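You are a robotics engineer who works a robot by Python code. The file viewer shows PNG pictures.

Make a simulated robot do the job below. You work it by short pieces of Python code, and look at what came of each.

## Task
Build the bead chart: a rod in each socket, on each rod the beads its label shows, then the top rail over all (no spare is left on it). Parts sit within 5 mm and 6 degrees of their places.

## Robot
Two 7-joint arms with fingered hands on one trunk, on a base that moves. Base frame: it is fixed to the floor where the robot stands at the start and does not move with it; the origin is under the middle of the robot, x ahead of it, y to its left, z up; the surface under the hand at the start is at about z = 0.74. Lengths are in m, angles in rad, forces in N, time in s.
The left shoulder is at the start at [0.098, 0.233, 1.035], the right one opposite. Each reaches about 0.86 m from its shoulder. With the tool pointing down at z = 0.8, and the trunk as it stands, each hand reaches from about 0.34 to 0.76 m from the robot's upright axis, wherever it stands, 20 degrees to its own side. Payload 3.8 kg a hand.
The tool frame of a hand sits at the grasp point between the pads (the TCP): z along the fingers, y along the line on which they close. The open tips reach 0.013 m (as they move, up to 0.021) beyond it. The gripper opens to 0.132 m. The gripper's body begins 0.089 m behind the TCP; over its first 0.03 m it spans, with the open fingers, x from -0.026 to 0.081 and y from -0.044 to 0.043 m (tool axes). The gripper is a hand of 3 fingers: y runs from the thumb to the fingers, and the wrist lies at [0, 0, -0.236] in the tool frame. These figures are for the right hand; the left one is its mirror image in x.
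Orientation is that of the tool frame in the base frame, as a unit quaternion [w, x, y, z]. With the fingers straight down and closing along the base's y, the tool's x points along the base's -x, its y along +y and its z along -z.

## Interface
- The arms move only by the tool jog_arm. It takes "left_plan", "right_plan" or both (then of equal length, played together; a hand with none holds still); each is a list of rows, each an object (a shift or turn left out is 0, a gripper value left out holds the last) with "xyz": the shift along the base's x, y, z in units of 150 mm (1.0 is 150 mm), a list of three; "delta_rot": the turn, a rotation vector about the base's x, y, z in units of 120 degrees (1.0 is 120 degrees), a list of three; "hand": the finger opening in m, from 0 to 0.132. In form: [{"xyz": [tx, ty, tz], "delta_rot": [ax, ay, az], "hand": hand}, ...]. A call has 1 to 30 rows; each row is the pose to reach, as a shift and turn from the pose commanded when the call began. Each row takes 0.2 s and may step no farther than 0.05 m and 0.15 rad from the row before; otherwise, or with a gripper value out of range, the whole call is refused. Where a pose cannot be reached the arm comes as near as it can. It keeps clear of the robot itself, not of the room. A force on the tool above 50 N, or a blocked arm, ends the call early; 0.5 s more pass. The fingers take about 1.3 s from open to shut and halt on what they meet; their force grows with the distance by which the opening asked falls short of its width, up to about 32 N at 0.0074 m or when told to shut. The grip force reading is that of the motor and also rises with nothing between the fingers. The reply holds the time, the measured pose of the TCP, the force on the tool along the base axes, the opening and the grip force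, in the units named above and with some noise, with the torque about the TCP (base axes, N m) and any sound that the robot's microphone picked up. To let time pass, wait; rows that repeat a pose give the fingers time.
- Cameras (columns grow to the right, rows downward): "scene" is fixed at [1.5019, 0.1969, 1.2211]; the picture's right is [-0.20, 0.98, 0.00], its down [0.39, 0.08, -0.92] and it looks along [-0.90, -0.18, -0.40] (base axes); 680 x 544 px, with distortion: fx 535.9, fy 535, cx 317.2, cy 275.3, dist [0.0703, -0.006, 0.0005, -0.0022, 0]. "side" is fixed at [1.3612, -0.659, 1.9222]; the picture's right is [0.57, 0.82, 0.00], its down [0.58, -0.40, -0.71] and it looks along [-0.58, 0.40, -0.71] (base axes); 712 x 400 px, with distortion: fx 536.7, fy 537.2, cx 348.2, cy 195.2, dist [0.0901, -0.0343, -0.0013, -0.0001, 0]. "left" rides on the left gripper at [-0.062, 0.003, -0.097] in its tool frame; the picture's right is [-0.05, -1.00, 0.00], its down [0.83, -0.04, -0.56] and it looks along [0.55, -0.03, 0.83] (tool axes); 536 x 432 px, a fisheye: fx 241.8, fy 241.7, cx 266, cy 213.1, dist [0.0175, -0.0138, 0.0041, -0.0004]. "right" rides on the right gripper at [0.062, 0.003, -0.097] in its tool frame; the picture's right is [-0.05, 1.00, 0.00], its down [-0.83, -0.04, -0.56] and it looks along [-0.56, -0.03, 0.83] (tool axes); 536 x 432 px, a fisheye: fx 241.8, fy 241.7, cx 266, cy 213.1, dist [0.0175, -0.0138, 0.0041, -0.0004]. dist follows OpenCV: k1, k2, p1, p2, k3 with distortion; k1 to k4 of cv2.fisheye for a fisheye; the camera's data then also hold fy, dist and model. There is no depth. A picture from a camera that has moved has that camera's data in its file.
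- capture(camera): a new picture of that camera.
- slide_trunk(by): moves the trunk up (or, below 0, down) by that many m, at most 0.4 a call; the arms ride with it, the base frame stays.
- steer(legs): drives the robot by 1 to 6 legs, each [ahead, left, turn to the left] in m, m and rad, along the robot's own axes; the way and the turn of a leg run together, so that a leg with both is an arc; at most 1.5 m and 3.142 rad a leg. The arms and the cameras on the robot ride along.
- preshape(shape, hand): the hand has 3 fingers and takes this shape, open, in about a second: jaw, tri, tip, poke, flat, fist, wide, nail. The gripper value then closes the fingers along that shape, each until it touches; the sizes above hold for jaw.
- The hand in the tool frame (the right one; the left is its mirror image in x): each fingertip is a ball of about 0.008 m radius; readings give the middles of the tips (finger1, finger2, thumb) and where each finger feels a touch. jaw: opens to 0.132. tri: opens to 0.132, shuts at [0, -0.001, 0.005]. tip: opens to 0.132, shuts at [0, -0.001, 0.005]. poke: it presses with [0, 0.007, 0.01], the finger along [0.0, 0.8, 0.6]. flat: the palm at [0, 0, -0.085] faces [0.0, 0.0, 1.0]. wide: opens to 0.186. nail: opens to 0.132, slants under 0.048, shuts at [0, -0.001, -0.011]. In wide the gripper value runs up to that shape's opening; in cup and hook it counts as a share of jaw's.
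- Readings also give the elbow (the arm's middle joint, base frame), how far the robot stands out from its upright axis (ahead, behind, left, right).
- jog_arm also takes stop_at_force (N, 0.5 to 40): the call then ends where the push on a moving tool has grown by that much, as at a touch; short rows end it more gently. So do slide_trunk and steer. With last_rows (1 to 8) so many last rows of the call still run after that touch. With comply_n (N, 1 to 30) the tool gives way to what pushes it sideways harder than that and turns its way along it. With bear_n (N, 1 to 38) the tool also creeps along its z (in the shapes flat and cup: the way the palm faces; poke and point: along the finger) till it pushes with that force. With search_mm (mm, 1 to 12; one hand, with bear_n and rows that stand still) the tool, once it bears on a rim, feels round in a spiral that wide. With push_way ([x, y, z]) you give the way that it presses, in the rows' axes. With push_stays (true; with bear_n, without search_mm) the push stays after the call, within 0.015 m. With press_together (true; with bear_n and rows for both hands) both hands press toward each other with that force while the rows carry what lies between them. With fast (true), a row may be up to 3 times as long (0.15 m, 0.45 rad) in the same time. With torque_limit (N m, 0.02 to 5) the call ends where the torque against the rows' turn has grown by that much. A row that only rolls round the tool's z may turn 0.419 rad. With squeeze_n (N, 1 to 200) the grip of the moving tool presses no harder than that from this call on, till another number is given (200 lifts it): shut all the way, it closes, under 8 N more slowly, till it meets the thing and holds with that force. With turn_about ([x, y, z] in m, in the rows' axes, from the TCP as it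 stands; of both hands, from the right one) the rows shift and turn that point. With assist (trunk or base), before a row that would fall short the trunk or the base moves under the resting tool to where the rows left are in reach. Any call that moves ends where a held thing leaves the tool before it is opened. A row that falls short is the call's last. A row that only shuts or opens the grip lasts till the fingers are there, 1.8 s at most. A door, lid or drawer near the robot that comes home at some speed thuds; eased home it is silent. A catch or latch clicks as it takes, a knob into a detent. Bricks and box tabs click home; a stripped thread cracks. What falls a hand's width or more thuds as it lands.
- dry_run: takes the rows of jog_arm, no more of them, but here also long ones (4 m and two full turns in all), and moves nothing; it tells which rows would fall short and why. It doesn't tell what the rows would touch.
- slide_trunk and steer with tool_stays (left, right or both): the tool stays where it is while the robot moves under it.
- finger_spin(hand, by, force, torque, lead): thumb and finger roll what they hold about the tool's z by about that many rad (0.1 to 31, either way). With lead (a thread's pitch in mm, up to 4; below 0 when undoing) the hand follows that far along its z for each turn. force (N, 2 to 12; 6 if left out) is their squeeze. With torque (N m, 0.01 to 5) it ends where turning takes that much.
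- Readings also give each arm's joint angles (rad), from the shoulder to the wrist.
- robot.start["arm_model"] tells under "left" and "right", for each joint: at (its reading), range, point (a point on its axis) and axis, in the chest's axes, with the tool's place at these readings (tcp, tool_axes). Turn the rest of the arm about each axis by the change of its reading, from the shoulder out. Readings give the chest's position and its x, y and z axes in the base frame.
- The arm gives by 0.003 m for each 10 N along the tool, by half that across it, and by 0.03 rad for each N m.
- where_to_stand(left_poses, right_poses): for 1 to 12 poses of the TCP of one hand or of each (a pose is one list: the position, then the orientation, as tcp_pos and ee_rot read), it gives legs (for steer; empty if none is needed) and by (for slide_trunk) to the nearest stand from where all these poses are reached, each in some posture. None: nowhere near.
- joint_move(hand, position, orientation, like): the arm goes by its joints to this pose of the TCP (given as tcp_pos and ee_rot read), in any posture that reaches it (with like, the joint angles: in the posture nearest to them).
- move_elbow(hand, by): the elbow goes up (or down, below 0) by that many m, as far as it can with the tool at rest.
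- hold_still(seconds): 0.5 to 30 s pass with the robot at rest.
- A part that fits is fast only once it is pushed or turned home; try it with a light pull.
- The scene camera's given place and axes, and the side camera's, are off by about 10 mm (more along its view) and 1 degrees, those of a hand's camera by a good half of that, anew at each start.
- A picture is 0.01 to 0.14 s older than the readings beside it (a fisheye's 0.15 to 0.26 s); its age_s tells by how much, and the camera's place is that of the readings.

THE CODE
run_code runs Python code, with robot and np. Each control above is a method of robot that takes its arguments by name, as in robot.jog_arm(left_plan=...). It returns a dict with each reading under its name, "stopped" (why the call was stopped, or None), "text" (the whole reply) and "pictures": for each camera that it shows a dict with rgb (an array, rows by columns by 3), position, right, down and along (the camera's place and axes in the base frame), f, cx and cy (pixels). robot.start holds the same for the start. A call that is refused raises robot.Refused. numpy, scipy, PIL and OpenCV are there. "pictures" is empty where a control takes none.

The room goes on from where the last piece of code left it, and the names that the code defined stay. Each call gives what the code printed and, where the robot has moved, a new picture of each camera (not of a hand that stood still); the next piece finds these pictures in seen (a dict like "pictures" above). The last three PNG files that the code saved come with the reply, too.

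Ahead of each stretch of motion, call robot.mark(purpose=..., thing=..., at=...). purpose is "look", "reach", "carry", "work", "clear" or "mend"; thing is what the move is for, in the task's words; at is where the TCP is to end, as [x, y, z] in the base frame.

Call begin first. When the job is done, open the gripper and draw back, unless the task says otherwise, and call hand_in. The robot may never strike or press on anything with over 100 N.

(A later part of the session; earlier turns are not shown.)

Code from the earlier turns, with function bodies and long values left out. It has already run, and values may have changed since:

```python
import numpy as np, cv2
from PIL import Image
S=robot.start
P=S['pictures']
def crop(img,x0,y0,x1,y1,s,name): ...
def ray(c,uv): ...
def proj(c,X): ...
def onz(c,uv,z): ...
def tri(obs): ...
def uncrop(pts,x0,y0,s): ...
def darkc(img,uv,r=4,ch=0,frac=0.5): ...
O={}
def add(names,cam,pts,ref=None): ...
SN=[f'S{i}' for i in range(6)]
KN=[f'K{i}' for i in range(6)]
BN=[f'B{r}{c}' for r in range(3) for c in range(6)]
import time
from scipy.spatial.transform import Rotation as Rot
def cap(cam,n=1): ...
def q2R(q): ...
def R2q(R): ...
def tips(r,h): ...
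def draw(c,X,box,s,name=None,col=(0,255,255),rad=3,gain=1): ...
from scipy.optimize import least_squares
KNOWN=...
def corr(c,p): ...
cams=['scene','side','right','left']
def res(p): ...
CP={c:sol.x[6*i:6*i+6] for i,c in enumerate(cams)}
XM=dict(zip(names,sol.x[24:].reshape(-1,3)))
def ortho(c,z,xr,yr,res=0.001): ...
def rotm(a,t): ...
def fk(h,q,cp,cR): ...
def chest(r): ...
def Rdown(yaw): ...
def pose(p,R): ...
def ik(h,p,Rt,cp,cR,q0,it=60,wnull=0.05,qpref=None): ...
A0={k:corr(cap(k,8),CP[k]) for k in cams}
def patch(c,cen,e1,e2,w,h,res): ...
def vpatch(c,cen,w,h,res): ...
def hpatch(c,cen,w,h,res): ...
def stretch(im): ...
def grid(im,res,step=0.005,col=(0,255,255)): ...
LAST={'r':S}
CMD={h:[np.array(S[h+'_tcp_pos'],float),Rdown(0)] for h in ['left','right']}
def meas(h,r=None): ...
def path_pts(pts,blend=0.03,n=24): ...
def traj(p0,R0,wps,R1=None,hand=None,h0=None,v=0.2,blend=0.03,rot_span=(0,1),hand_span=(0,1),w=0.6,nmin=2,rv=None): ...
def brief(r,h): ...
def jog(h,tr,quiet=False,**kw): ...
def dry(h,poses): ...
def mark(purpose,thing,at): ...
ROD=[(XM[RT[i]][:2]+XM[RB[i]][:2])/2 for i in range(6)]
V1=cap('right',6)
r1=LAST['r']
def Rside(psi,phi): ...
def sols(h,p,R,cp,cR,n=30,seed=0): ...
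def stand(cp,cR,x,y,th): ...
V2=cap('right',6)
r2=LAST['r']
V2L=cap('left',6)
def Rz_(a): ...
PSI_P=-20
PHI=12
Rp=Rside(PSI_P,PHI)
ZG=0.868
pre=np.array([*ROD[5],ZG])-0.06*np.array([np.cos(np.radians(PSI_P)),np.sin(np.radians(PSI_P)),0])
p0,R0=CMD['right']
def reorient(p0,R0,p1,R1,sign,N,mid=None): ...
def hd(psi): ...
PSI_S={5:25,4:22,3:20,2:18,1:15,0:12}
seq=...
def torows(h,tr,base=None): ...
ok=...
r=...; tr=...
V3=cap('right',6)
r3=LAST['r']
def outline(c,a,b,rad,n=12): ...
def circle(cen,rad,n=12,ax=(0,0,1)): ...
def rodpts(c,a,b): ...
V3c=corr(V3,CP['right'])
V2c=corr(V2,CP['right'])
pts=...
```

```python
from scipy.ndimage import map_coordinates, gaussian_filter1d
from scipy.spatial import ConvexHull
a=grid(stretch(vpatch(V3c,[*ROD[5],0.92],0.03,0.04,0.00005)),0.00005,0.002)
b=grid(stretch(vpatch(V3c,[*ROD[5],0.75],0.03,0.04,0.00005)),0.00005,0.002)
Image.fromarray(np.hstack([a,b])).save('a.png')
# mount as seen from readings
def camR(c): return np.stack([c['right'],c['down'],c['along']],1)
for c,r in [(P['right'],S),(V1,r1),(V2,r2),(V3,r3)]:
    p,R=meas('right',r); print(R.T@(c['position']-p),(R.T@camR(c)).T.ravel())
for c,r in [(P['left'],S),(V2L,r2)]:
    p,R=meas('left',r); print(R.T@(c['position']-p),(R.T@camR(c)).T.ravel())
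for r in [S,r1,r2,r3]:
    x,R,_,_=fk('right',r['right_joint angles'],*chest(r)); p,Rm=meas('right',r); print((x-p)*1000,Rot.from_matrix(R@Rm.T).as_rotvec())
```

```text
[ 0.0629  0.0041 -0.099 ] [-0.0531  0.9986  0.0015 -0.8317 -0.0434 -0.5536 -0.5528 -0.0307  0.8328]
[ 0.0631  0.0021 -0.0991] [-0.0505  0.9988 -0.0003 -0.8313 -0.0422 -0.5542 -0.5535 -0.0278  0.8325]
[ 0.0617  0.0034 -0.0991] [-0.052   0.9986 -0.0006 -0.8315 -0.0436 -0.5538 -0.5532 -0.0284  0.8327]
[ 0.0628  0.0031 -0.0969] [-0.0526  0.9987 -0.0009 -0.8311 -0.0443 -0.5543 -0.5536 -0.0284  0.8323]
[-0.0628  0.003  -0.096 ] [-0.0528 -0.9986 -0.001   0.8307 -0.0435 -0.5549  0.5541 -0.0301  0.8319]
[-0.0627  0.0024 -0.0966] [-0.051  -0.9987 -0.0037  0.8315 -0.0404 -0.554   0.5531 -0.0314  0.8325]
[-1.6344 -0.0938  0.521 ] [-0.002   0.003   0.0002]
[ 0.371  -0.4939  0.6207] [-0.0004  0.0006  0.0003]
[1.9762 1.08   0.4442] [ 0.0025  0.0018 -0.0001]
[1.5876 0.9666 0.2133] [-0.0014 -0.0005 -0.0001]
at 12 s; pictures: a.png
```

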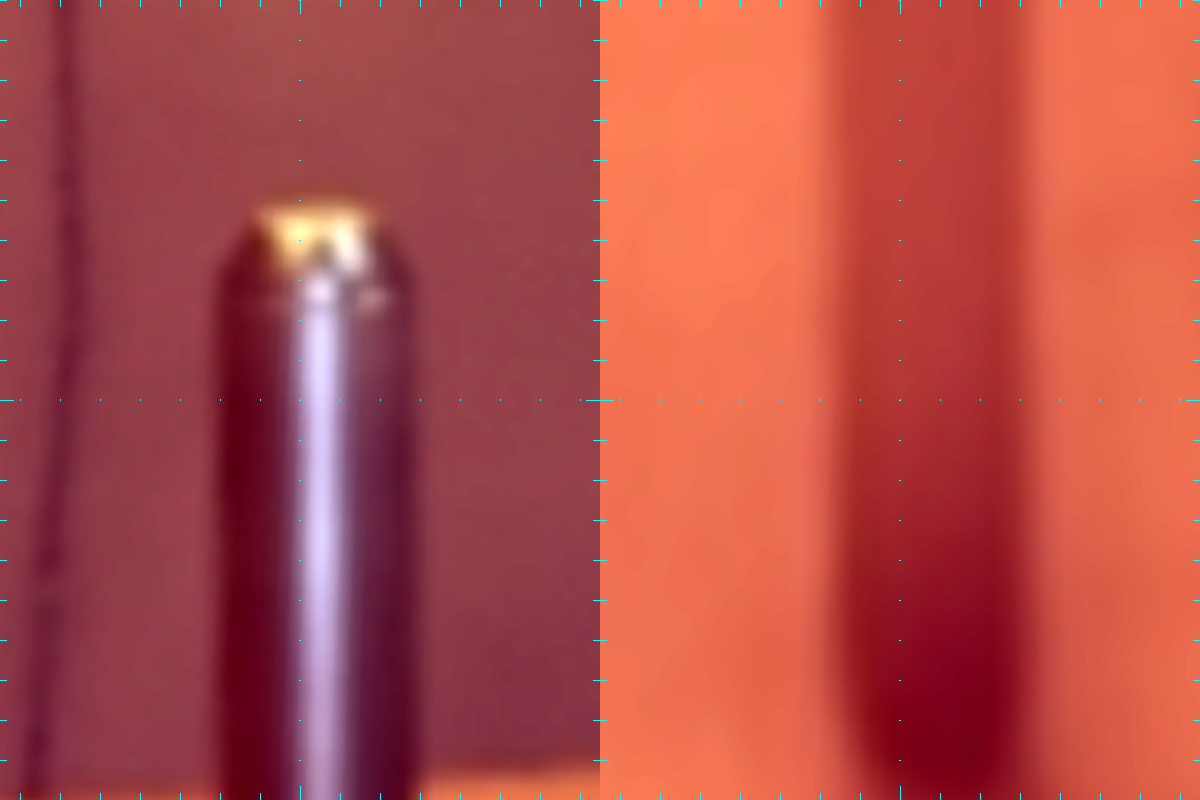

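```python
def orth(R):
    U,_,Vt=np.linalg.svd(R); return U@Vt
MNT={'right':(np.array([0.0622,0.003,-0.0973]),orth(np.array([[-0.052,0.9986,-0.001],[-0.8313,-0.0432,-0.5541],[-0.5533,-0.0294,0.8325]]).T))}
MNT['left']=(np.array([-0.0622,0.003,-0.0973]),orth(np.array([[-0.052,-0.9986,-0.001],[0.8313,-0.0432,-0.5541],[0.5533,-0.0294,0.8325]]).T))
def setcam(c,p,R):
    d=dict(c); d.pop('all',None); d.pop('rs',None); d['position']=p; d['right'],d['down'],d['along']=R.T; return d
def toolpose(h,c,r):
    """mean of the TCP reading and of the pose that the picture carries"""
    p,R=meas(h,r); mp,mR=MNT[h]; R2=orth(camR(c))@mR.T; Rm=orth(R+R2); p2=c['position']-Rm@mp
    return (p+p2)/2,Rm
def handcam(h,c,p,R,cpar=None):
    mp,mR=MNT[h]; return corr(setcam(c,p+R@mp,R@mR),CP[h] if cpar is None else cpar)
def sample(img,uv):
    uv=np.asarray(uv); sh=uv.shape[:-1]; u=uv.reshape(-1,2)
    return np.stack([map_coordinates(img[...,k],[u[:,1],u[:,0]],order=1,mode='nearest') for k in range(3)],-1).reshape(*sh,3)
def fimg(c):
    if 'f32' not in c: c['f32']=np.sqrt(c['rgb'].astype(np.float32)/255)*255
    return c['f32']
def handmask(c):
    im=c['rgb'].astype(float); m=((im[...,1]>im[...,0]*0.95)|(im.sum(2)<110))
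    return cv2.dilate(m.astype(np.uint8),np.ones((7,7),np.uint8))>0
def rodedges(c,a,b,trange=(0.04,0.96),n=40,rad=0.005,search=0.005,mask=None,tilt=0.004):
    """returns midpoints (uv), their t, and the widths"""
    a=np.array(a);b=np.array(b); ax=(b-a)/np.linalg.norm(b-a); ts=np.linspace(*trange,n)
    p=a+(b-a)*ts[:,None]; s=np.cross(ax,p-c['position']); s/=np.linalg.norm(s,axis=1,keepdims=True)
    st=0.0001; o=np.arange(-(search+rad+0.003),search+rad+0.003+1e-9,st)
    X=p[:,None,:]+s[:,None,:]*o[None,:,None]; uv=proj(c,X.reshape(-1,3)).reshape(n,len(o),2)
    img=fimg(c); dl=(b-a)*(ts[1]-ts[0])
    pr=np.mean([sample(img,proj(c,(X+dl*f).reshape(-1,3)).reshape(n,len(o),2)) for f in (-0.33,0,0.33)],0)
    pxs=np.linalg.norm(uv[:,-1]-uv[:,0],axis=1)/(len(o)-1)
    G=np.zeros((n,len(o)))
    for i in range(n): G[i]=np.linalg.norm(gaussian_filter1d(pr[i],0.5/pxs[i],axis=0,order=1),axis=1)/pxs[i]
    H,W=img.shape[:2]; ok=np.ones(n,bool); k=int(round(rad/st)); mid=len(o)//2
    for i in range(n):
        u=uv[i,mid-k-12:mid+k+13]
        if u.min()<2 or u[:,0].max()>W-3 or u[:,1].max()>H-3: ok[i]=False; continue
        if c['model']=='fisheye' and np.hypot(u[:,0]-c['cx'],u[:,1]-c['cy']).max()>258: ok[i]=False; continue
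        if mask is not None and mask[np.round(u[:,1]).astype(int),np.round(u[:,0]).astype(int)].any(): ok[i]=False
    if ok.sum()<3: return None
    Gs=np.log(1+G/1.0); best=(-1,0,0); ks=int(search/st); kt=int(tilt/st); idx=np.where(ok)[0]; tt=(ts[idx]-ts[idx].mean())
    for sl in range(-kt,kt+1,2):
        sh=np.round(sl*tt).astype(int); offs=np.arange(-ks,ks+1)
        J=mid+offs[None,:]+sh[:,None]
        sc=(np.take_along_axis(Gs[idx],np.clip(J-k,0,len(o)-1),1)+np.take_along_axis(Gs[idx],np.clip(J+k,0,len(o)-1),1)).sum(0)
        j=sc.argmax()
        if sc[j]>best[0]: best=(sc[j],offs[j],sl)
    out=[]
    for i,t in zip(idx,tt):
        j=mid+best[1]+int(round(best[2]*t)); e=[]
        w=max(6,int(0.9/pxs[i]))
        for jj in (j-k,j+k):
            lo=max(jj-w,1);hi=min(jj+w,len(o)-2); m=lo+G[i,lo:hi+1].argmax()
            if m in (lo,hi) or G[i,m]<1.0: e=None;break
            l2=max(m-w,0); seg=G[i,l2:m+w+1]; ww=np.clip(seg-0.6*G[i,m],0,None); e.append((ww*o[l2:m+w+1]).sum()/ww.sum())
        if e is None: continue
        out.append((*proj(c,p[i]+s[i]*(e[0]+e[1])/2)[0],ts[i],e[1]-e[0],(e[0]+e[1])/2))
    out=np.array(out)
    if len(out)<3: return None
    A=np.c_[np.ones(len(out)),out[:,2]]; w=np.ones(len(out))
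    for _ in range(5):
        co=np.linalg.lstsq(A*w[:,None],out[:,4]*w,rcond=None)[0]; rr=out[:,4]-A@co; w=1/np.sqrt(1+(rr/0.0002)**2)
    return out[np.abs(rr)<0.0005]
VIEWS={}
def addview(name,cam,c,r=None):
    v=dict(cam=cam,c=c,pts={},rods={},tips=[])
    if cam in ('left','right'): v['p'],v['R']=toolpose(cam,c,r); v['r']=r
    v['dp']=np.zeros(6); VIEWS[name]=v; return v
def vcam(v,cpar=None,dp=None):
    dp=v['dp'] if dp is None else dp; cpar=CP[v['cam']] if cpar is None else cpar
    if v['cam'] in ('left','right'):
        return handcam(v['cam'],v['c'],v['p']+dp[:3],Rot.from_rotvec(dp[3:]).as_matrix()@v['R'],cpar)
    return corr(v['c'],cpar)
raw0={k:dict(P[k],rgb=A0[k]['rgb']) for k in cams}
for k in cams:
    v=addview('0'+k,k,raw0[k],S)
    for n in O:
        if k in O[n] and n[0]!='R': v['pts'][n]=(darkc(raw0[k]['rgb'],O[n][k],{'S':3 if k!='right' else 6,'K':7 if k=='scene' else 4,'B':3 if k=='side' else 4.3}[n[0]]) if n[0] in 'SKB' else O[n][k],0.15 if n[0] in 'SKB' else 0.5)
addview('1','right',V1,r1); addview('2','right',V2,r2); addview('3','right',V3,r3); addview('2L','left',V2L,r2)
def autopt(vn,n,rad,sig=0.15,uv=None):
    v=VIEWS[vn]; c=vcam(v); u0=proj(c,XM[n])[0] if uv is None else uv; u=darkc(c['rgb'],u0,rad); u=darkc(c['rgb'],u,rad); v['pts'][n]=(u,sig); return np.round(u-proj(c,XM[n])[0],1)
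print([autopt('1',n,4,0.3) for n in ['kn1','S4']],[autopt('1',n,2.2,0.4) for n in ['B00','B10','B20']])
print([autopt('2',n,r_) for n,r_ in [('S0',6),('S3',5),('S4',4.5),('S5',4.5)]],autopt('3','kn1',6,0.3,uncrop((191,1124),200,45,4.2)))
print([autopt('2L',n,3.5) for n in SN[2:]])
ZT=0.7415; LR=0.19
for vn in ['0scene','0side','0right','1','2','3']:
    v=VIEWS[vn]; c=vcam(v); m=handmask(c) if v['cam']=='right' else None
    for i in range(6):
        e=rodedges(c,[*ROD[i],ZT],[*ROD[i],ZT+LR],mask=m,search=0.0065)
        if e is not None and len(e)>6:
            v['rods'][i]=e; print(vn,i,len(e),np.round(np.median(e[:,3])*1000,1),np.round(e[[0,-1],4]*1000,1),np.round(e[[0,-1],2],2))
```

```text
[array([-1.4, -0.9]), array([-1. , -0.9])] [array([0.7, 0. ]), array([ 0.7, -0. ]), array([1. , 0.1])]
[array([-0.6, -1.8]), array([ 0.6, -1.4]), array([ 0.8, -1.2]), array([ 0.9, -1.1])] [1.2 5.5]
[array([0.2, 1. ]), array([0.2, 1. ]), array([0. , 1.1]), array([0. , 1.2])]
0scene 0 25 9.6 [0.6 0.3] [0.04 0.96]
0scene 1 30 9.7 [ 0.5 -0.4] [0.04 0.96]
0scene 2 26 9.6 [0.3 0.8] [0.04 0.68]
0scene 3 35 9.8 [ 0.5 -0.2] [0.04 0.96]
0scene 4 36 9.9 [0.5 0.3] [0.04 0.96]
0scene 5 36 10.1 [0.1 0.2] [0.04 0.91]
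0side 0 40 9.7 [0.5 0.5] [0.04 0.96]
0side 1 40 9.8 [-0.   0.2] [0.04 0.96]
0side 2 40 9.8 [-0.1  0.1] [0.04 0.96]
0side 3 40 9.8 [-0.4  0.3] [0.04 0.96]
0side 4 35 9.8 [-0.2 -0.2] [0.04 0.94]
0side 5 33 10.1 [0.3 0.6] [0.04 0.94]
0right 0 22 9.5 [0.4 0.5] [0.04 0.56]
0right 1 31 9.6 [1.1 0.7] [0.04 0.79]
0right 2 31 9.6 [ 0.7 -0. ] [0.04 0.75]
0right 3 37 9.7 [ 0.8 -0.4] [0.04 0.89]
0right 4 31 9.6 [ 0.9 -0.2] [0.04 0.96]
0right 5 11 9.8 [-0.  -0.1] [0.04 0.28]
1 0 26 9.3 [-0.8 -0.8] [0.04 0.65]
1 1 31 9.5 [-0.5 -0.8] [0.04 0.84]
1 2 40 9.7 [-0.7 -1.8] [0.04 0.96]
1 3 40 9.6 [-1.1 -2. ] [0.04 0.96]
1 4 40 9.6 [-1.2 -2.1] [0.04 0.96]
1 5 38 10.1 [-2.1 -2.6] [0.04 0.91]
2 2 34 9.8 [-1.5 -2.1] [0.04 0.82]
2 3 40 9.8 [-1.2 -1.7] [0.04 0.96]
2 4 40 9.7 [-0.9 -1. ] [0.04 0.96]
2 5 40 9.8 [-0.5 -0.5] [0.04 0.96]
3 0 26 9.8 [-6.6 -5.1] [0.04 0.75]
3 1 18 9.8 [-5.6 -5.2] [0.04 0.44]
3 2 20 9.9 [-4.8 -4.4] [0.11 0.58]
3 3 18 9.9 [-3.6 -3.1] [0.35 0.96]
3 4 14 9.9 [-2.1 -1.9] [0.54 0.84]
3 5 36 9.9 [-1.6 -0.8] [0.04 0.87]
at 12 s; pictures: none, as the robot has not moved
```

```python
VIEWS['1']['pts']['T5']=(uncrop((641,587),140,60,5),0.3); VIEWS['1']['pts']['T4']=(uncrop((174,618),140,60,5),0.4)
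for n,u in [('T5',(274,69)),('T4',(662,66)),('T3',(949,102))]: VIEWS['3']['pts'][n]=(uncrop(u,200,45,4.2),0.6)
ft=lambda r,h:np.array(r[h+'_fingertips'])
VIEWS['1']['tips']=[(ft(r1,'right')[i],uncrop(u,140,60,5)) for i,u in enumerate([(830,620),(822,813),(440,735)])]
VIEWS['3']['tips']=[(ft(r3,'right')[i],uncrop(u,200,45,4.2)) for i,u in enumerate([(497,577),(487,740),(91,675)])]
VIEWS['0right']['tips']=[(ft(S,'right')[i],uncrop(u,x,y,5)) for i,u,x,y in [(2,(200,240),100,160),(0,(197,122),365,155),(1,(150,302),365,155)]]
VIEWS['0left']['tips']=[(ft(S,'left')[i],uncrop(u,x,y,5)) for i,u,x,y in [(0,(213,125),85,165),(1,(268,300),85,165),(2,(187,180),365,185)]]
FIXK=[k for k in KNOWN if k[0] in ('scene','side')]
ZTOP=0.931
from scipy.sparse import lil_matrix
def BA(verbose=True,nfev=12):
    global ZTOP,ZT
    pn=sorted({n for v in VIEWS.values() for n in v['pts'] if not(n[0]=='T' and n[1].isdigit())})
    hv=[k for k,v in VIEWS.items() if v['cam'] in ('left','right')]
    x0=np.r_[np.concatenate([CP[c] for c in cams]),np.concatenate([VIEWS[k]['dp'] for k in hv]),np.array([XM[n] for n in pn]).ravel(),np.array(ROD).ravel(),ZTOP]
    i1=24+6*len(hv); i2=i1+3*len(pn)
    def unpack(x):
        return {c:x[6*i:6*i+6] for i,c in enumerate(cams)},{k:x[24+6*i:30+6*i] for i,k in enumerate(hv)},dict(zip(pn,x[i1:i2].reshape(-1,3))),x[i2:i2+12].reshape(6,2),x[-1]
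    def f(x,rep=False):
        cp_,dp_,X,rod,zt=unpack(x); r=[]
        for i in range(6): X[f'T{i}']=np.r_[rod[i],zt]
        for i,c in enumerate(cams):
            s=1 if i<2 else 0.5
            r+=[cp_[c][:3]/(np.array([.007,.007,.014])*s),cp_[c][3:]/(0.012*s)]
        for k,v in VIEWS.items():
            c=vcam(v,cp_[v['cam']],dp_.get(k))
            if k in dp_: r+=[dp_[k][:3]/0.0006,dp_[k][3:]/0.002]
            if v['pts']:
                ns=list(v['pts']); e=proj(c,[X[n] for n in ns])-np.array([v['pts'][n][0] for n in ns]); r.append((e/np.array([v['pts'][n][1] for n in ns])[:,None]).ravel())
                if rep: print(k,'pts rms',round(np.sqrt((e**2).mean()),2),'worst',ns[np.abs(e).max(1).argmax()],np.round(np.abs(e).max(),2),'dp',np.round(dp_.get(k,np.zeros(6))*1000,1))
            for i,e in v['rods'].items():
                d=ray(c,e[:,:2]); w=rod[i]-c['position'][:2]; nrm=np.array([w[1],-w[0],0])/np.linalg.norm(w)
                ee=(d@nrm)*c['f']; r.append(ee/(0.1*np.sqrt(len(e))))
                if rep and np.abs(ee.mean())>0.25: print('    rod',i,np.round(ee.mean(),2))
            for t,uv in v['tips']:
                cc=handcam(v['cam'],v['c'],np.zeros(3),np.eye(3),cp_[v['cam']]); e=proj(cc,t)[0]-uv; r.append(e/1.5)
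                if rep: print('    tip',np.round(e,1))
        for c,Xk,uv in FIXK: r.append((proj(vcam(VIEWS['0'+c],cp_[c]),Xk)[0]-uv)/0.7)
        for grp in [SN,KN,BN,['TC0','TC1','TC2','TC3'],['L0','L1','L2','L3'],['kn0','kn1']]:
            z=np.array([X[n][2] for n in grp]); r.append((z-z.mean())/0.0001)
        Sx=np.array([X[n][:2] for n in SN]); d=Sx[5]-Sx[0]; d/=np.linalg.norm(d); r.append((Sx[1:5]-Sx[0])@[d[1],-d[0]]/0.00005)
        sp=np.diff(Sx@d); r.append(np.array([sp[0]-sp[2],sp[2]-sp[4],sp[1]-sp[3]])/0.00005)
        return np.concatenate(r)
    s=least_squares(f,x0,x_scale=0.001,loss='soft_l1',f_scale=2.0,max_nfev=nfev)
    cp_,dp_,X,rod,ZTOP=unpack(s.x); CP.update(cp_); XM.update(X)
    for k in hv: VIEWS[k]['dp']=dp_[k]
    for i in range(6): ROD[i]=rod[i]
    ZT=XM['kn1'][2]
    print('cost',round(2*s.cost,1),len(s.fun),len(s.x))
    if verbose: f(s.x,True)
    for c in cams: print(c,np.round(CP[c][:3]*1000,1),np.round(np.degrees(CP[c][3:]),2))
t0=time.time(); BA(); print(time.time()-t0)
print(np.array(ROD),ZT,ZTOP); print(np.array([XM[n] for n in SN])); print(np.linalg.norm(np.diff([XM[n] for n in SN],axis=0),axis=1), np.linalg.norm(np.diff(ROD,axis=0),axis=1))
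print(np.array([XM[n] for n in ['B00','B05','B20','B25','L0','L1','L2','L3','TC0']]))
```

```text
cost 261.2 1463 193
0scene pts rms 0.09 worst TC1 0.4 dp [0. 0. 0. 0. 0. 0.]
0side pts rms 0.12 worst TC1 0.42 dp [0. 0. 0. 0. 0. 0.]
0right pts rms 0.31 worst TC3 0.9 dp [-0.8 -0.2  1.1 -0.2  0.3 -0.2]
    tip [-1.8  1.8]
    tip [1.8 0.5]
    tip [1.7 1.5]
0left pts rms 0.12 worst kn1 0.41 dp [-0.5 -0.1 -0.   0.   0.1 -0.2]
    tip [ 1.5 -1.5]
    tip [-1.2 -0.2]
    tip [-1.  -1.1]
1 pts rms 0.29 worst B20 0.65 dp [ 0.6  1.3  0.5 -0.   0.4 -0.5]
    tip [ 1.7 -4.1]
    tip [ 1.2 -1.6]
    tip [ 0.3 -0.4]
2 pts rms 0.13 worst S0 0.19 dp [ 2.1 -0.1  0.1 -0.1 -0.4 -0.2]
3 pts rms 0.94 worst T4 2.32 dp [ 3.5 -0.2  0.5  0.3 -0.6  1.1]
    tip [ 1.9 -3.2]
    tip [ 1.1 -1.8]
    tip [-2.4  1.5]
2L pts rms 0.1 worst S3 0.16 dp [ 0.8  0.2 -0.1  0.2 -0.2  0.4]
scene [  3.3  -8.  -18.1] [0.02 0.39 0.49]
side [8.7 0.4 6.3] [-0.82 -0.43  0.71]
right [-1.2  1.  -3.4] [ 0.01 -0.04 -0.61]
left [-1.5 -4.5 -0.7] [ 0.03 -0.02 -0.15]
21.00661015510559
[[ 0.4571 -0.6395]
 [ 0.4667 -0.5803]
 [ 0.4764 -0.5213]
 [ 0.4862 -0.462 ]
 [ 0.4957 -0.4026]
 [ 0.5054 -0.3437]] 0.7414069016329277 0.9300049708159093
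[[ 0.3179 -0.3487  0.7751]
 [ 0.3313 -0.2955  0.7751]
 [ 0.3489 -0.2254  0.7751]
 [ 0.3623 -0.1721  0.7751]
 [ 0.38   -0.1021  0.7751]
 [ 0.3934 -0.0487  0.7751]]
[0.0549 0.0723 0.0549 0.0723 0.0551] [0.06   0.0599 0.06   0.0602 0.0597]
[[0.6587 0.1416 0.7713]
 [0.7084 0.4377 0.7713]
 [0.773  0.122  0.7712]
 [0.823  0.4181 0.7713]
 [0.8177 0.084  0.7691]
 [0.8776 0.4402 0.769 ]
 [0.9057 0.4347 0.7691]
 [0.8464 0.0798 0.769 ]
 [0.621  0.0996 0.7479]]
at 12 s; pictures: none, as the robot has not moved
```

```python
STAND={0:np.zeros(3),1:np.zeros(3)}; STC={0:np.zeros(3),1:np.array([-0.25,0,0])}; CUR=1
for k,v in VIEWS.items(): v['st']=1 if k in ('2','3','2L') else 0
def applyst(p,R,st,so=None):
    so=STAND[st] if so is None else so; Rz=rotm([0,0,1],so[2]); return STC[st]+Rz@(p-STC[st])+[so[0],so[1],0],Rz@R
def vpose(v,dp=None,so=None):
    dp=v['dp'] if dp is None else dp; p,R=applyst(v['p'],v['R'],v['st'],so)
    return p+dp[:3],Rot.from_rotvec(dp[3:]).as_matrix()@R
def vcam(v,cpar=None,dp=None,so=None):
    cpar=CP[v['cam']] if cpar is None else cpar
    if v['cam'] in ('left','right'): return handcam(v['cam'],v['c'],*vpose(v,dp,so),cpar)
    return corr(v['c'],cpar)
def BA(verbose=True,nfev=10):
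    global ZTOP,ZT
    pn=sorted({n for v in VIEWS.values() for n in v['pts'] if not(n[0]=='T' and n[1].isdigit())})
    hv=[k for k,v in VIEWS.items() if v['cam'] in ('left','right')]; sts=[s for s in STAND if s>0]
    x0=np.r_[np.concatenate([CP[c] for c in cams]),np.concatenate([VIEWS[k]['dp'] for k in hv]),np.array([XM[n] for n in pn]).ravel(),np.array(ROD).ravel(),np.concatenate([STAND[s] for s in sts]),ZTOP]
    i1=24+6*len(hv); i2=i1+3*len(pn)
    def unpack(x):
        so={0:np.zeros(3)}; so.update({s:x[i2+12+3*i:i2+15+3*i] for i,s in enumerate(sts)})
        return {c:x[6*i:6*i+6] for i,c in enumerate(cams)},{k:x[24+6*i:30+6*i] for i,k in enumerate(hv)},dict(zip(pn,x[i1:i2].reshape(-1,3))),x[i2:i2+12].reshape(6,2),so,x[-1]
    def f(x,rep=False):
        cp_,dp_,X,rod,so,zt=unpack(x); r=[]
        for i in range(6): X[f'T{i}']=np.r_[rod[i],zt]
        for s in sts: r.append(so[s]/np.array([0.003,0.003,0.004]))
        for i,c in enumerate(cams):
            s=1 if i<2 else 0.5
            r+=[cp_[c][:3]/(np.array([.007,.007,.014])*s),cp_[c][3:]/(0.012*s)]
        for k,v in VIEWS.items():
            c=vcam(v,cp_[v['cam']],dp_.get(k),so[v['st']])
            if k in dp_: r+=[dp_[k][:3]/0.0006,dp_[k][3:]/0.002]
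            if v['pts']:
                ns=list(v['pts']); e=proj(c,[X[n] for n in ns])-np.array([v['pts'][n][0] for n in ns]); r.append((e/np.array([v['pts'][n][1] for n in ns])[:,None]).ravel())
                if rep: print(k,'pts rms',round(np.sqrt((e**2).mean()),2),'worst',ns[np.abs(e).max(1).argmax()],np.round(e[np.abs(e).max(1).argmax()],2),'dp',np.round(dp_.get(k,np.zeros(6))*1000,1))
            for i,e in v['rods'].items():
                d=ray(c,e[:,:2]); w=rod[i]-c['position'][:2]; nrm=np.array([w[1],-w[0],0])/np.linalg.norm(w)
                ee=(d@nrm)*c['f']; r.append(ee/(0.1*np.sqrt(len(e))))
                if rep and np.abs(ee.mean())>0.25: print('    rod',i,np.round(ee.mean(),2))
            for t,uv in v['tips']:
                cc=handcam(v['cam'],v['c'],np.zeros(3),np.eye(3),cp_[v['cam']]); e=proj(cc,t)[0]-uv; r.append(e/1.5)
                if rep: print('    tip',np.round(e,1))
        for c,Xk,uv in FIXK: r.append((proj(vcam(VIEWS['0'+c],cp_[c]),Xk)[0]-uv)/0.7)
        for grp in [SN,KN,BN,['TC0','TC1','TC2','TC3'],['L0','L1','L2','L3'],['kn0','kn1']]:
            z=np.array([X[n][2] for n in grp]); r.append((z-z.mean())/0.0001)
        Sx=np.array([X[n][:2] for n in SN]); d=Sx[5]-Sx[0]; d/=np.linalg.norm(d); r.append((Sx[1:5]-Sx[0])@[d[1],-d[0]]/0.00005)
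        sp=np.diff(Sx@d); r.append(np.array([sp[0]-sp[2],sp[2]-sp[4],sp[1]-sp[3]])/0.00005)
        return np.concatenate(r)
    s=least_squares(f,x0,x_scale=0.001,loss='soft_l1',f_scale=2.0,max_nfev=nfev)
    cp_,dp_,X,rod,so,ZTOP=unpack(s.x); CP.update(cp_); XM.update(X); STAND.update(so)
    for k in hv: VIEWS[k]['dp']=dp_[k]
    for i in range(6): ROD[i]=rod[i]
    ZT=XM['kn1'][2]
    print('cost',round(2*s.cost,1),len(s.fun),len(s.x),'stands',{k:np.round(v*1000,1) for k,v in STAND.items()})
    if verbose: f(s.x,True)
    for c in cams: print(c,np.round(CP[c][:3]*1000,1),np.round(np.degrees(CP[c][3:]),2))
BA()
print(np.array(ROD),ZT,ZTOP); print(np.array([XM[n] for n in SN]))
def rodpts(c,a,b):
    a=np.array(a,float);b=np.array(b,float); ax=(b-a)/np.linalg.norm(b-a)
    return np.r_[outline(c,a+ax*0.004,b-ax*0.004,0.005),circle(b,0.003,8,ax),circle(a,0.003,8,ax)]
V3c=vcam(VIEWS['3']); p3,R3=vpose(VIEWS['3'])
pts=np.vstack([rodpts(V3c,[*ROD[i],ZT],[*ROD[i],ZTOP]) for i in range(6)]+[p3+ft(r3,'right')@R3.T,[XM['kn1']]])
draw(V3c,pts,(200,45,530,330),4.2,'a.png',gain=1.5,rad=2,col=(0,0,255))
print(R3.T@(np.array([*ROD[5],p3[2]])-p3))
```

```text
cost 212.3 1466 196 stands {0: array([0., 0., 0.]), 1: array([ 6.7, -1.3,  1.5])}
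0scene pts rms 0.1 worst TC1 [-0.02  0.47] dp [0. 0. 0. 0. 0. 0.]
0side pts rms 0.12 worst TC1 [-0.28 -0.4 ] dp [0. 0. 0. 0. 0. 0.]
0right pts rms 0.35 worst TC3 [0.61 1.15] dp [-0.6 -0.2  0.6 -1.  -0.1  0.3]
    tip [-0.3  3.3]
    tip [-0.4  1.3]
    tip [-0.1  2.1]
0left pts rms 0.12 worst kn1 [-0.02  0.4 ] dp [ 0.6 -0.3  0.1 -0.6 -1.4  2.2]
    tip [ 0.4 -0.4]
    tip [-1.8  0.8]
    tip [-0.4 -1.5]
1 pts rms 0.19 worst B20 [-0.46  0.1 ] dp [-0.1 -0.  -0.2 -0.5 -0.   0.2]
    tip [ 0.2 -2.6]
    tip [ 0.2 -0.7]
    tip [0.4 0.9]
2 pts rms 0.05 worst S3 [-0.03  0.08] dp [-5.6  0.1 -0.4  0.4  0.3 -0.8]
3 pts rms 0.58 worst T4 [1.56 0.24] dp [-6.4 -0.1 -0.4 -0.5 -0.2 -0.7]
    tip [ 0.3 -1.8]
    tip [-0.1 -1. ]
    tip [-2.2  2.8]
2L pts rms 0.03 worst S2 [ 0.05 -0.  ] dp [-1.3 -0.  -0.1  0.5  2.1 -2.9]
scene [ -1.6  -7.9 -17.5] [0.05 0.63 0.58]
side [3.8 2.1 6.2] [-0.73 -0.29  0.9 ]
right [-0.4  0.9 -5.4] [ 0.26 -0.28 -0.42]
left [-0.7 -5.3  0. ] [-0.28 -0.29  0.17]
[[ 0.4531 -0.6401]
 [ 0.4631 -0.5808]
 [ 0.473  -0.5218]
 [ 0.4829 -0.4627]
 [ 0.4928 -0.4034]
 [ 0.5028 -0.3443]] 0.7409884827053932 0.9306752816004962
[[ 0.3148 -0.3488  0.7752]
 [ 0.3285 -0.2956  0.7752]
 [ 0.3465 -0.2253  0.7751]
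 [ 0.3602 -0.1721  0.7751]
 [ 0.3782 -0.1018  0.7752]
 [ 0.3919 -0.0486  0.7752]]
[0.0118 0.0011 0.0558]
at 12 s; pictures: a.png
```

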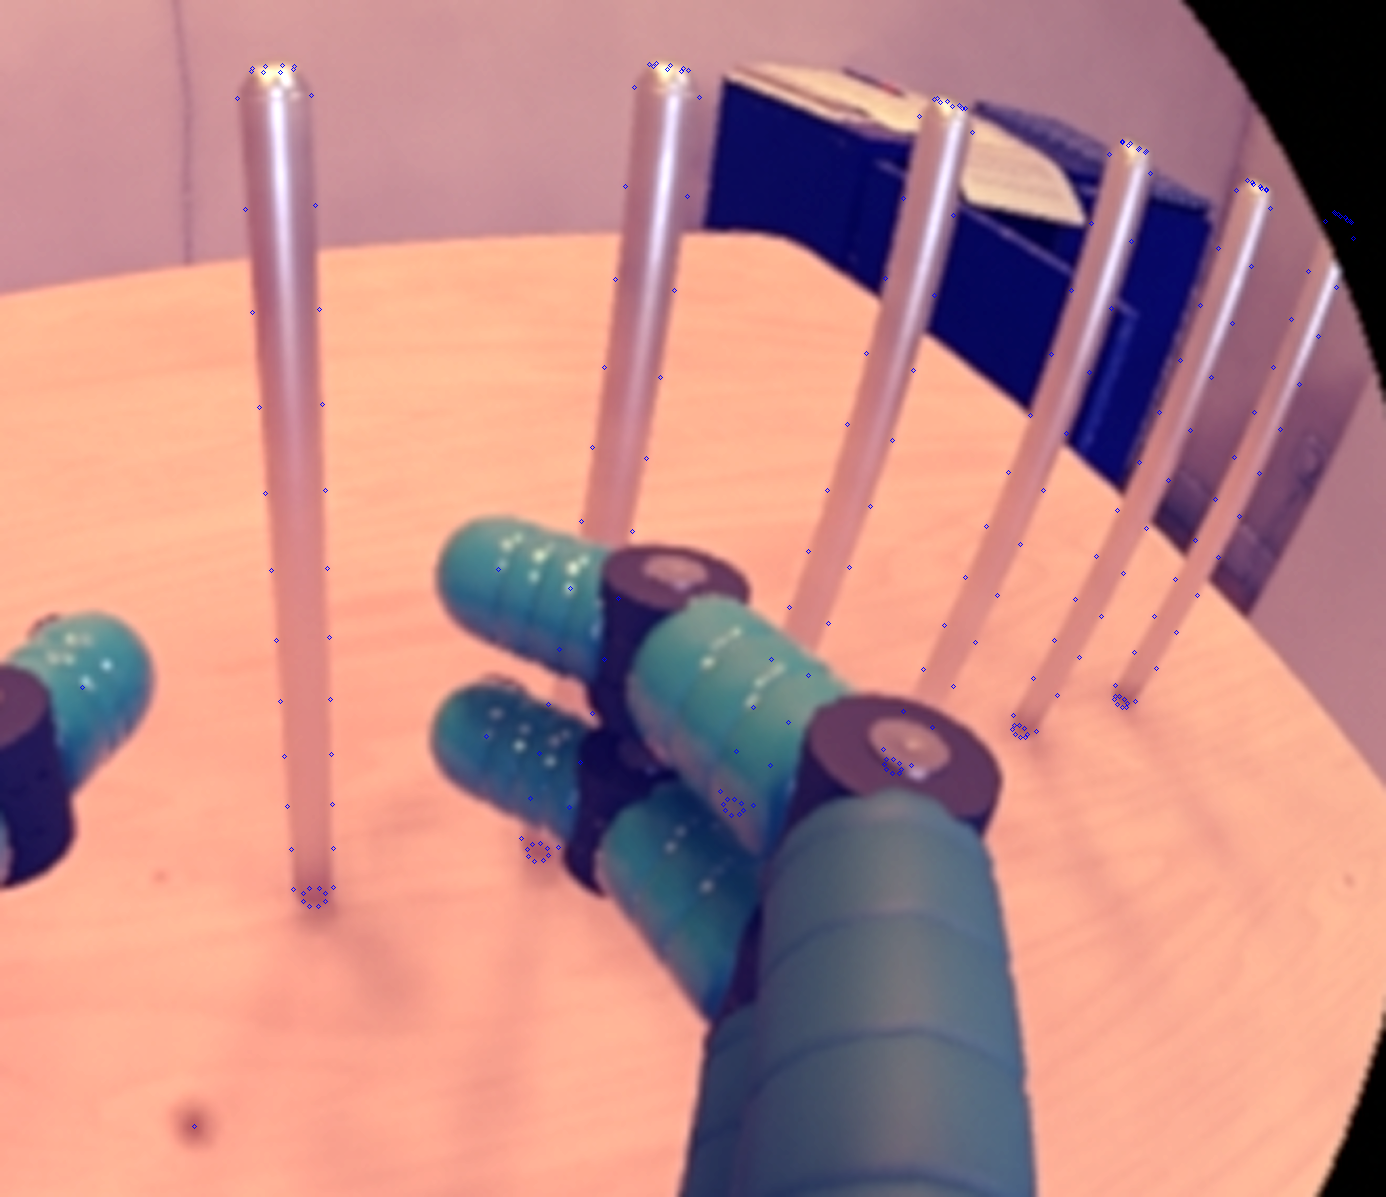

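```python
class _S: pass
def least_squares_gn(f,x0,iters=4,eps=1e-6,**kw):
    x=x0.copy()
    for it in range(iters):
        r=f(x); J=np.empty((len(r),len(x)))
        for j in range(len(x)):
            d=x.copy(); d[j]+=eps; J[:,j]=(f(d)-r)/eps
        dx=np.linalg.lstsq(J,-r,rcond=None)[0]; x=x+dx
        if np.abs(dx).max()<2e-6: break
    s=_S(); s.x=x; s.fun=f(x); s.cost=0.5*(s.fun**2).sum(); s.jac=J; return s
ls_scipy=least_squares
least_squares=least_squares_gn
VIEWS['3']['pts'].pop('T4'); VIEWS['3']['pts'].pop('T3')
BA()
print(np.array(ROD),ZT,ZTOP); print(np.array([XM[n] for n in SN]))
p3,R3=vpose(VIEWS['3']); print(p3,R3.T@(np.array([*ROD[5],p3[2]])-p3))
```

```text
cost 129.1 1462 196 stands {0: array([0., 0., 0.]), 1: array([ 2.1, -0.2, -0.2])}
0scene pts rms 0.1 worst TC1 [-0.02  0.48] dp [0. 0. 0. 0. 0. 0.]
0side pts rms 0.12 worst TC1 [-0.31 -0.41] dp [0. 0. 0. 0. 0. 0.]
0right pts rms 0.31 worst TC3 [0.54 0.97] dp [-0.3 -0.2  0.6 -0.2 -0.3 -0. ]
    tip [-0.3  2.7]
    tip [-0.3  1.1]
    tip [-0.   1.8]
0left pts rms 0.12 worst kn1 [-0.01  0.41] dp [-0.1 -0.3  0.1 -0.7  0.3  0.4]
    tip [ 1.  -0.5]
    tip [-1.5  0.7]
    tip [-0.6 -1. ]
1 pts rms 0.18 worst B20 [-0.45  0.1 ] dp [ 0.4  0.3 -0.3 -0.3 -0.1 -0.3]
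    tip [ 0.4 -3.1]
    tip [ 0.3 -1.2]
    tip [0.4 0.4]
2 pts rms 0.05 worst S4 [ 0.01 -0.08] dp [ 0.1 -0.  -0.5  0.5  0.4  0.2]
3 pts rms 0.13 worst T5 [-0.22  0.11] dp [-0.1 -0.1 -0.1 -0.2 -0.4  0.4]
    tip [ 0.5 -2.3]
    tip [-0.  -1.4]
    tip [-2.1  2.3]
2L pts rms 0.04 worst S3 [-0.06  0.05] dp [ 0.   0.1 -0.   0.6 -0.1 -0.7]
scene [ -0.6  -7.9 -17.8] [0.05 0.58 0.56]
side [5.1 2.1 6.1] [-0.73 -0.33  0.86]
right [-0.6  1.1 -5.4] [ 0.22 -0.24 -0.5 ]
left [-1.1 -5.  -0.3] [-0.06 -0.18  0.03]
[[ 0.4543 -0.64  ]
 [ 0.4641 -0.5806]
 [ 0.474  -0.5216]
 [ 0.4839 -0.4625]
 [ 0.4937 -0.4032]
 [ 0.5036 -0.3442]] 0.7413586550015004 0.930646352893722
[[ 0.3157 -0.3488  0.7753]
 [ 0.3293 -0.2956  0.7753]
 [ 0.3473 -0.2253  0.7753]
 [ 0.3608 -0.1721  0.7753]
 [ 0.3788 -0.1018  0.7753]
 [ 0.3924 -0.0486  0.7753]]
[ 0.4508 -0.3238  0.8706] [0.0117 0.001  0.0554]
at 12 s; pictures: none, as the robot has not moved
```

```python
GP=np.array([0,-0.0003,0.004])   # where the rod's axis should cross the tool frame
d=np.r_[ROD[5]-(p3+R3@GP)[:2],0]; print(d)
p0,R0=CMD['right']; tgt=p0+d
tr=traj(p0,R0,[tgt],v=0.08); tr+=[tr[-1]]*2
r=jog('right',tr)
def look(h,name=None,n=4,r=None):
    c=cap(h,n); r=r or LAST['r']; v=dict(cam=h,c=c,pts={},rods={},tips=[],r=r,dp=np.zeros(6),st=CUR)
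    v['p'],v['R']=toolpose(h,c,r)
    if name: VIEWS[name]=v
    return v
def track_rods(v,idx,pos=None,search=0.005,quiet=True):
    c=vcam(v); m=handmask(c)
    for i in idx:
        e=rodedges(c,[*ROD[i],ZT],[*ROD[i],ZTOP],mask=m,search=search)
        if e is not None and len(e)>6:
            v['rods'][i]=e
            if not quiet: print(i,len(e),np.round(np.median(e[:,3])*1000,2),np.round(e[[0,-1],4]*1000,1),np.round(e[[0,-1],2],2))
def localize(v,sp=0.0012,sr=0.002):
    def f(x):
        c=vcam(v,dp=x); r=[x[:3]/sp,x[3:]/sr]
        for n,(uv,sg) in v['pts'].items(): r.append((proj(c,XM[n])[0]-uv)/sg)
        for i,e in v['rods'].items():
            d=ray(c,e[:,:2]); w=ROD[i]-c['position'][:2]; nrm=np.array([w[1],-w[0],0])/np.linalg.norm(w)
            r.append((d@nrm)*c['f']/(0.15*np.sqrt(len(e))))
        return np.concatenate(r)
    s=least_squares_gn(f,v['dp'].copy()); v['dp']=s.x
    print('loc dp',np.round(s.x*1000,1),'cost',round(2*s.cost,1),'sd',np.round(np.sqrt(np.diag(np.linalg.inv(s.jac.T@s.jac)))*1000,1))
    return vpose(v)
v=look('right','4'); track_rods(v,range(6),quiet=False)
print(autopt('4','kn1',6,0.3))
p,R=localize(v); print('rod in tool',R.T@(np.array([*ROD[5],p[2]])-p), r['right_fingertips'])
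c=vcam(v)
draw(c,np.vstack([rodpts(c,[*ROD[i],ZT],[*ROD[i],ZTOP]) for i in range(6)]+[p+ft(r,'right')@R.T]),(150,30,480,400),3.2,'a.png',gain=1.5,rad=2,col=(0,0,255))
```

```text
[ 0.049  -0.0193  0.    ]
t=13.3 right p=[ 0.4986 -0.3419  0.8676] err_mm=[-0.3  0.2 -0.4] rot_err=[-0.001 -0.001 -0.004] F=[0.7, 0.2, 0.8] T=[-0.01, 0.02, 0.0] w=0.0338 gf=0.0 stop=None
    left_mean force: [0.37, 0.18, 0.04] | right_mean force: [0.1, -0.17, -0.04] | right joints allow a turn about the tool's z of: [3.665, -6.283]
0 20 9.79 [-0.9 -0.4] [0.04 0.51]
1 28 9.72 [-0.7 -0. ] [0.04 0.7 ]
2 19 9.73 [-0.4  0.1] [0.21 0.7 ]
3 12 9.81 [-0.3 -0.3] [0.49 0.75]
4 16 9.72 [-0.3 -0.2] [0.04 0.87]
5 39 9.69 [-0.4 -0.4] [0.04 0.94]
[0.8 0.4]
loc dp [ 0.1  0.3  1.  -0.  -1.4  1.1] cost 6.8 sd [0.2 0.1 1.  1.2 1.3 0.8]
rod in tool [0.0007 0.0005 0.0034] [[0.0124, 0.0252, 0.0047], [-0.0116, 0.0252, 0.0048], [-0.0009, -0.0259, 0.0033]]
at 13 s; pictures: scene, right, side, a.png
```

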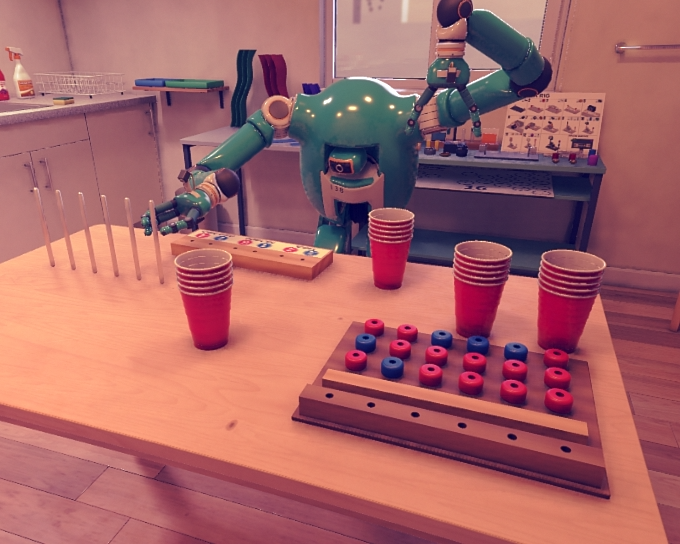

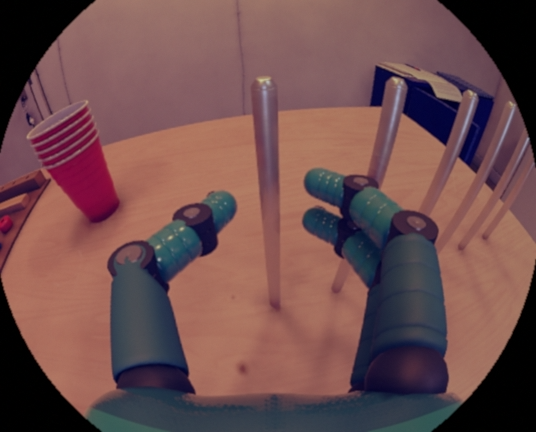

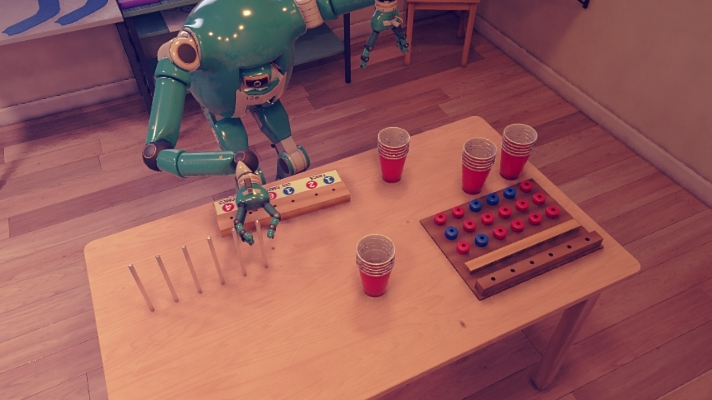

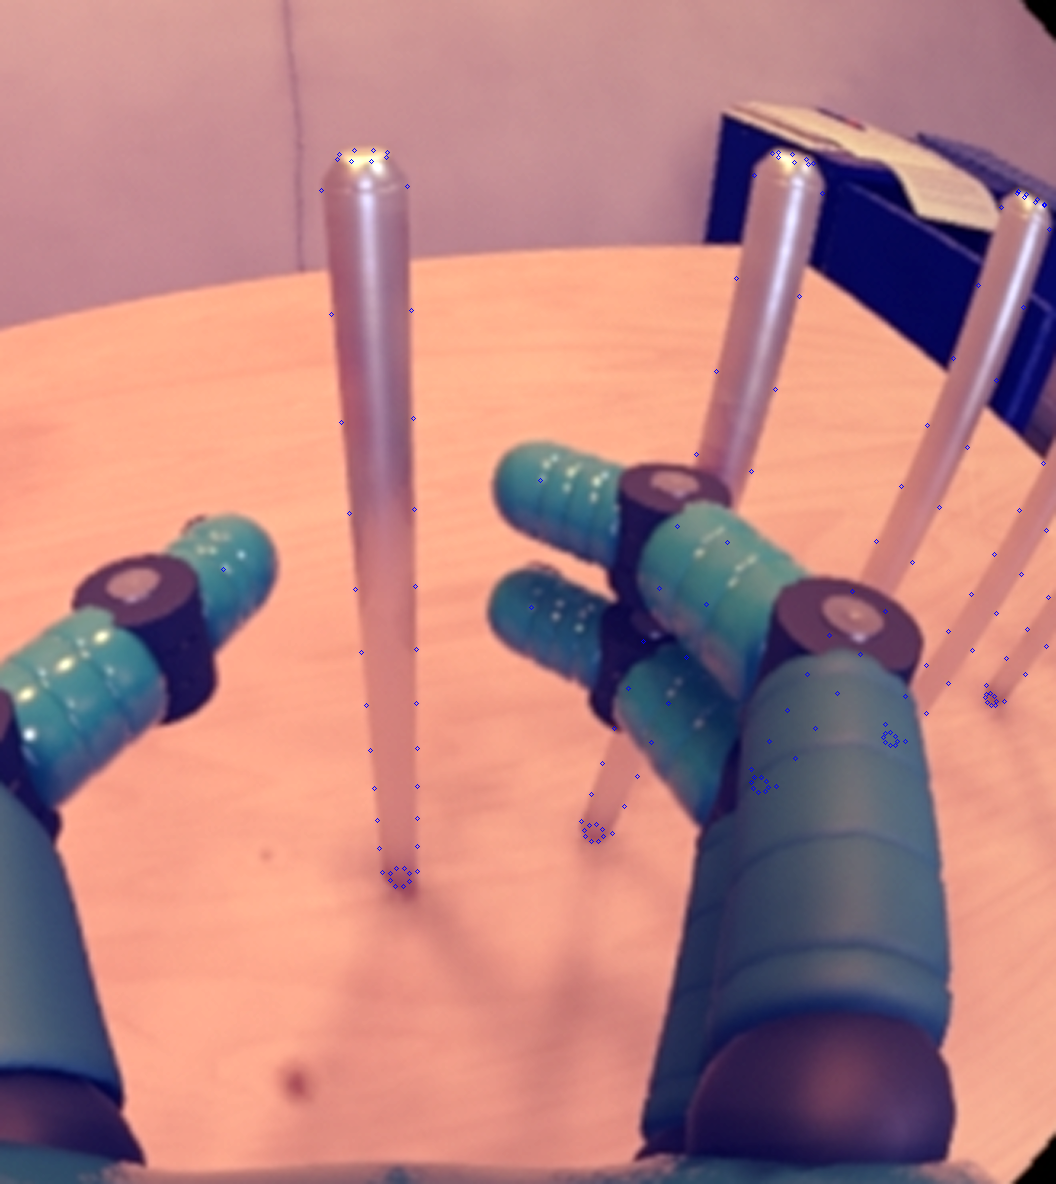

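```python
p0,R0=CMD['right']
r=jog('right',[(p0,R0,g) for g in (0.022,0.014,0.0,0.0)],squeeze_n=20)
print(r['right_fingertips'])
v5=look('right'); v5['dp']=VIEWS['4']['dp'].copy(); c=vcam(v5); p,R=vpose(v5)
draw(c,np.vstack([rodpts(c,[*ROD[i],ZT],[*ROD[i],ZTOP]) for i in range(6)]+[p+ft(r,'right')@R.T]),(150,30,480,400),3.2,'a.png',gain=1.5,rad=2,col=(0,0,255))
```

```text
t=15.6 right p=[ 0.4986 -0.3417  0.8676] err_mm=[-0.3  0.4 -0.4] rot_err=[-0.001 -0.001 -0.001] F=[0.0, 0.8, 0.4] T=[0.0, 0.03, 0.02] w=0.0105 gf=19.8 stop=None
    left_mean force: [-0.23, -0.13, -0.03] | right_mean force: [0.06, -0.17, 0.01] | right_touch: [[0.0109, 0.0061, 0.0045], [-0.0119, 0.0051, 0.006], [0.0012, -0.0028, 0.005]] | right joints allow a turn about the tool's z of: [3.665, -6.283]
[[0.0115, 0.0106, 0.0044], [-0.0123, 0.0107, 0.0039], [0.0003, -0.0078, 0.002]]
at 16 s; pictures: scene, right, side, a.png
```

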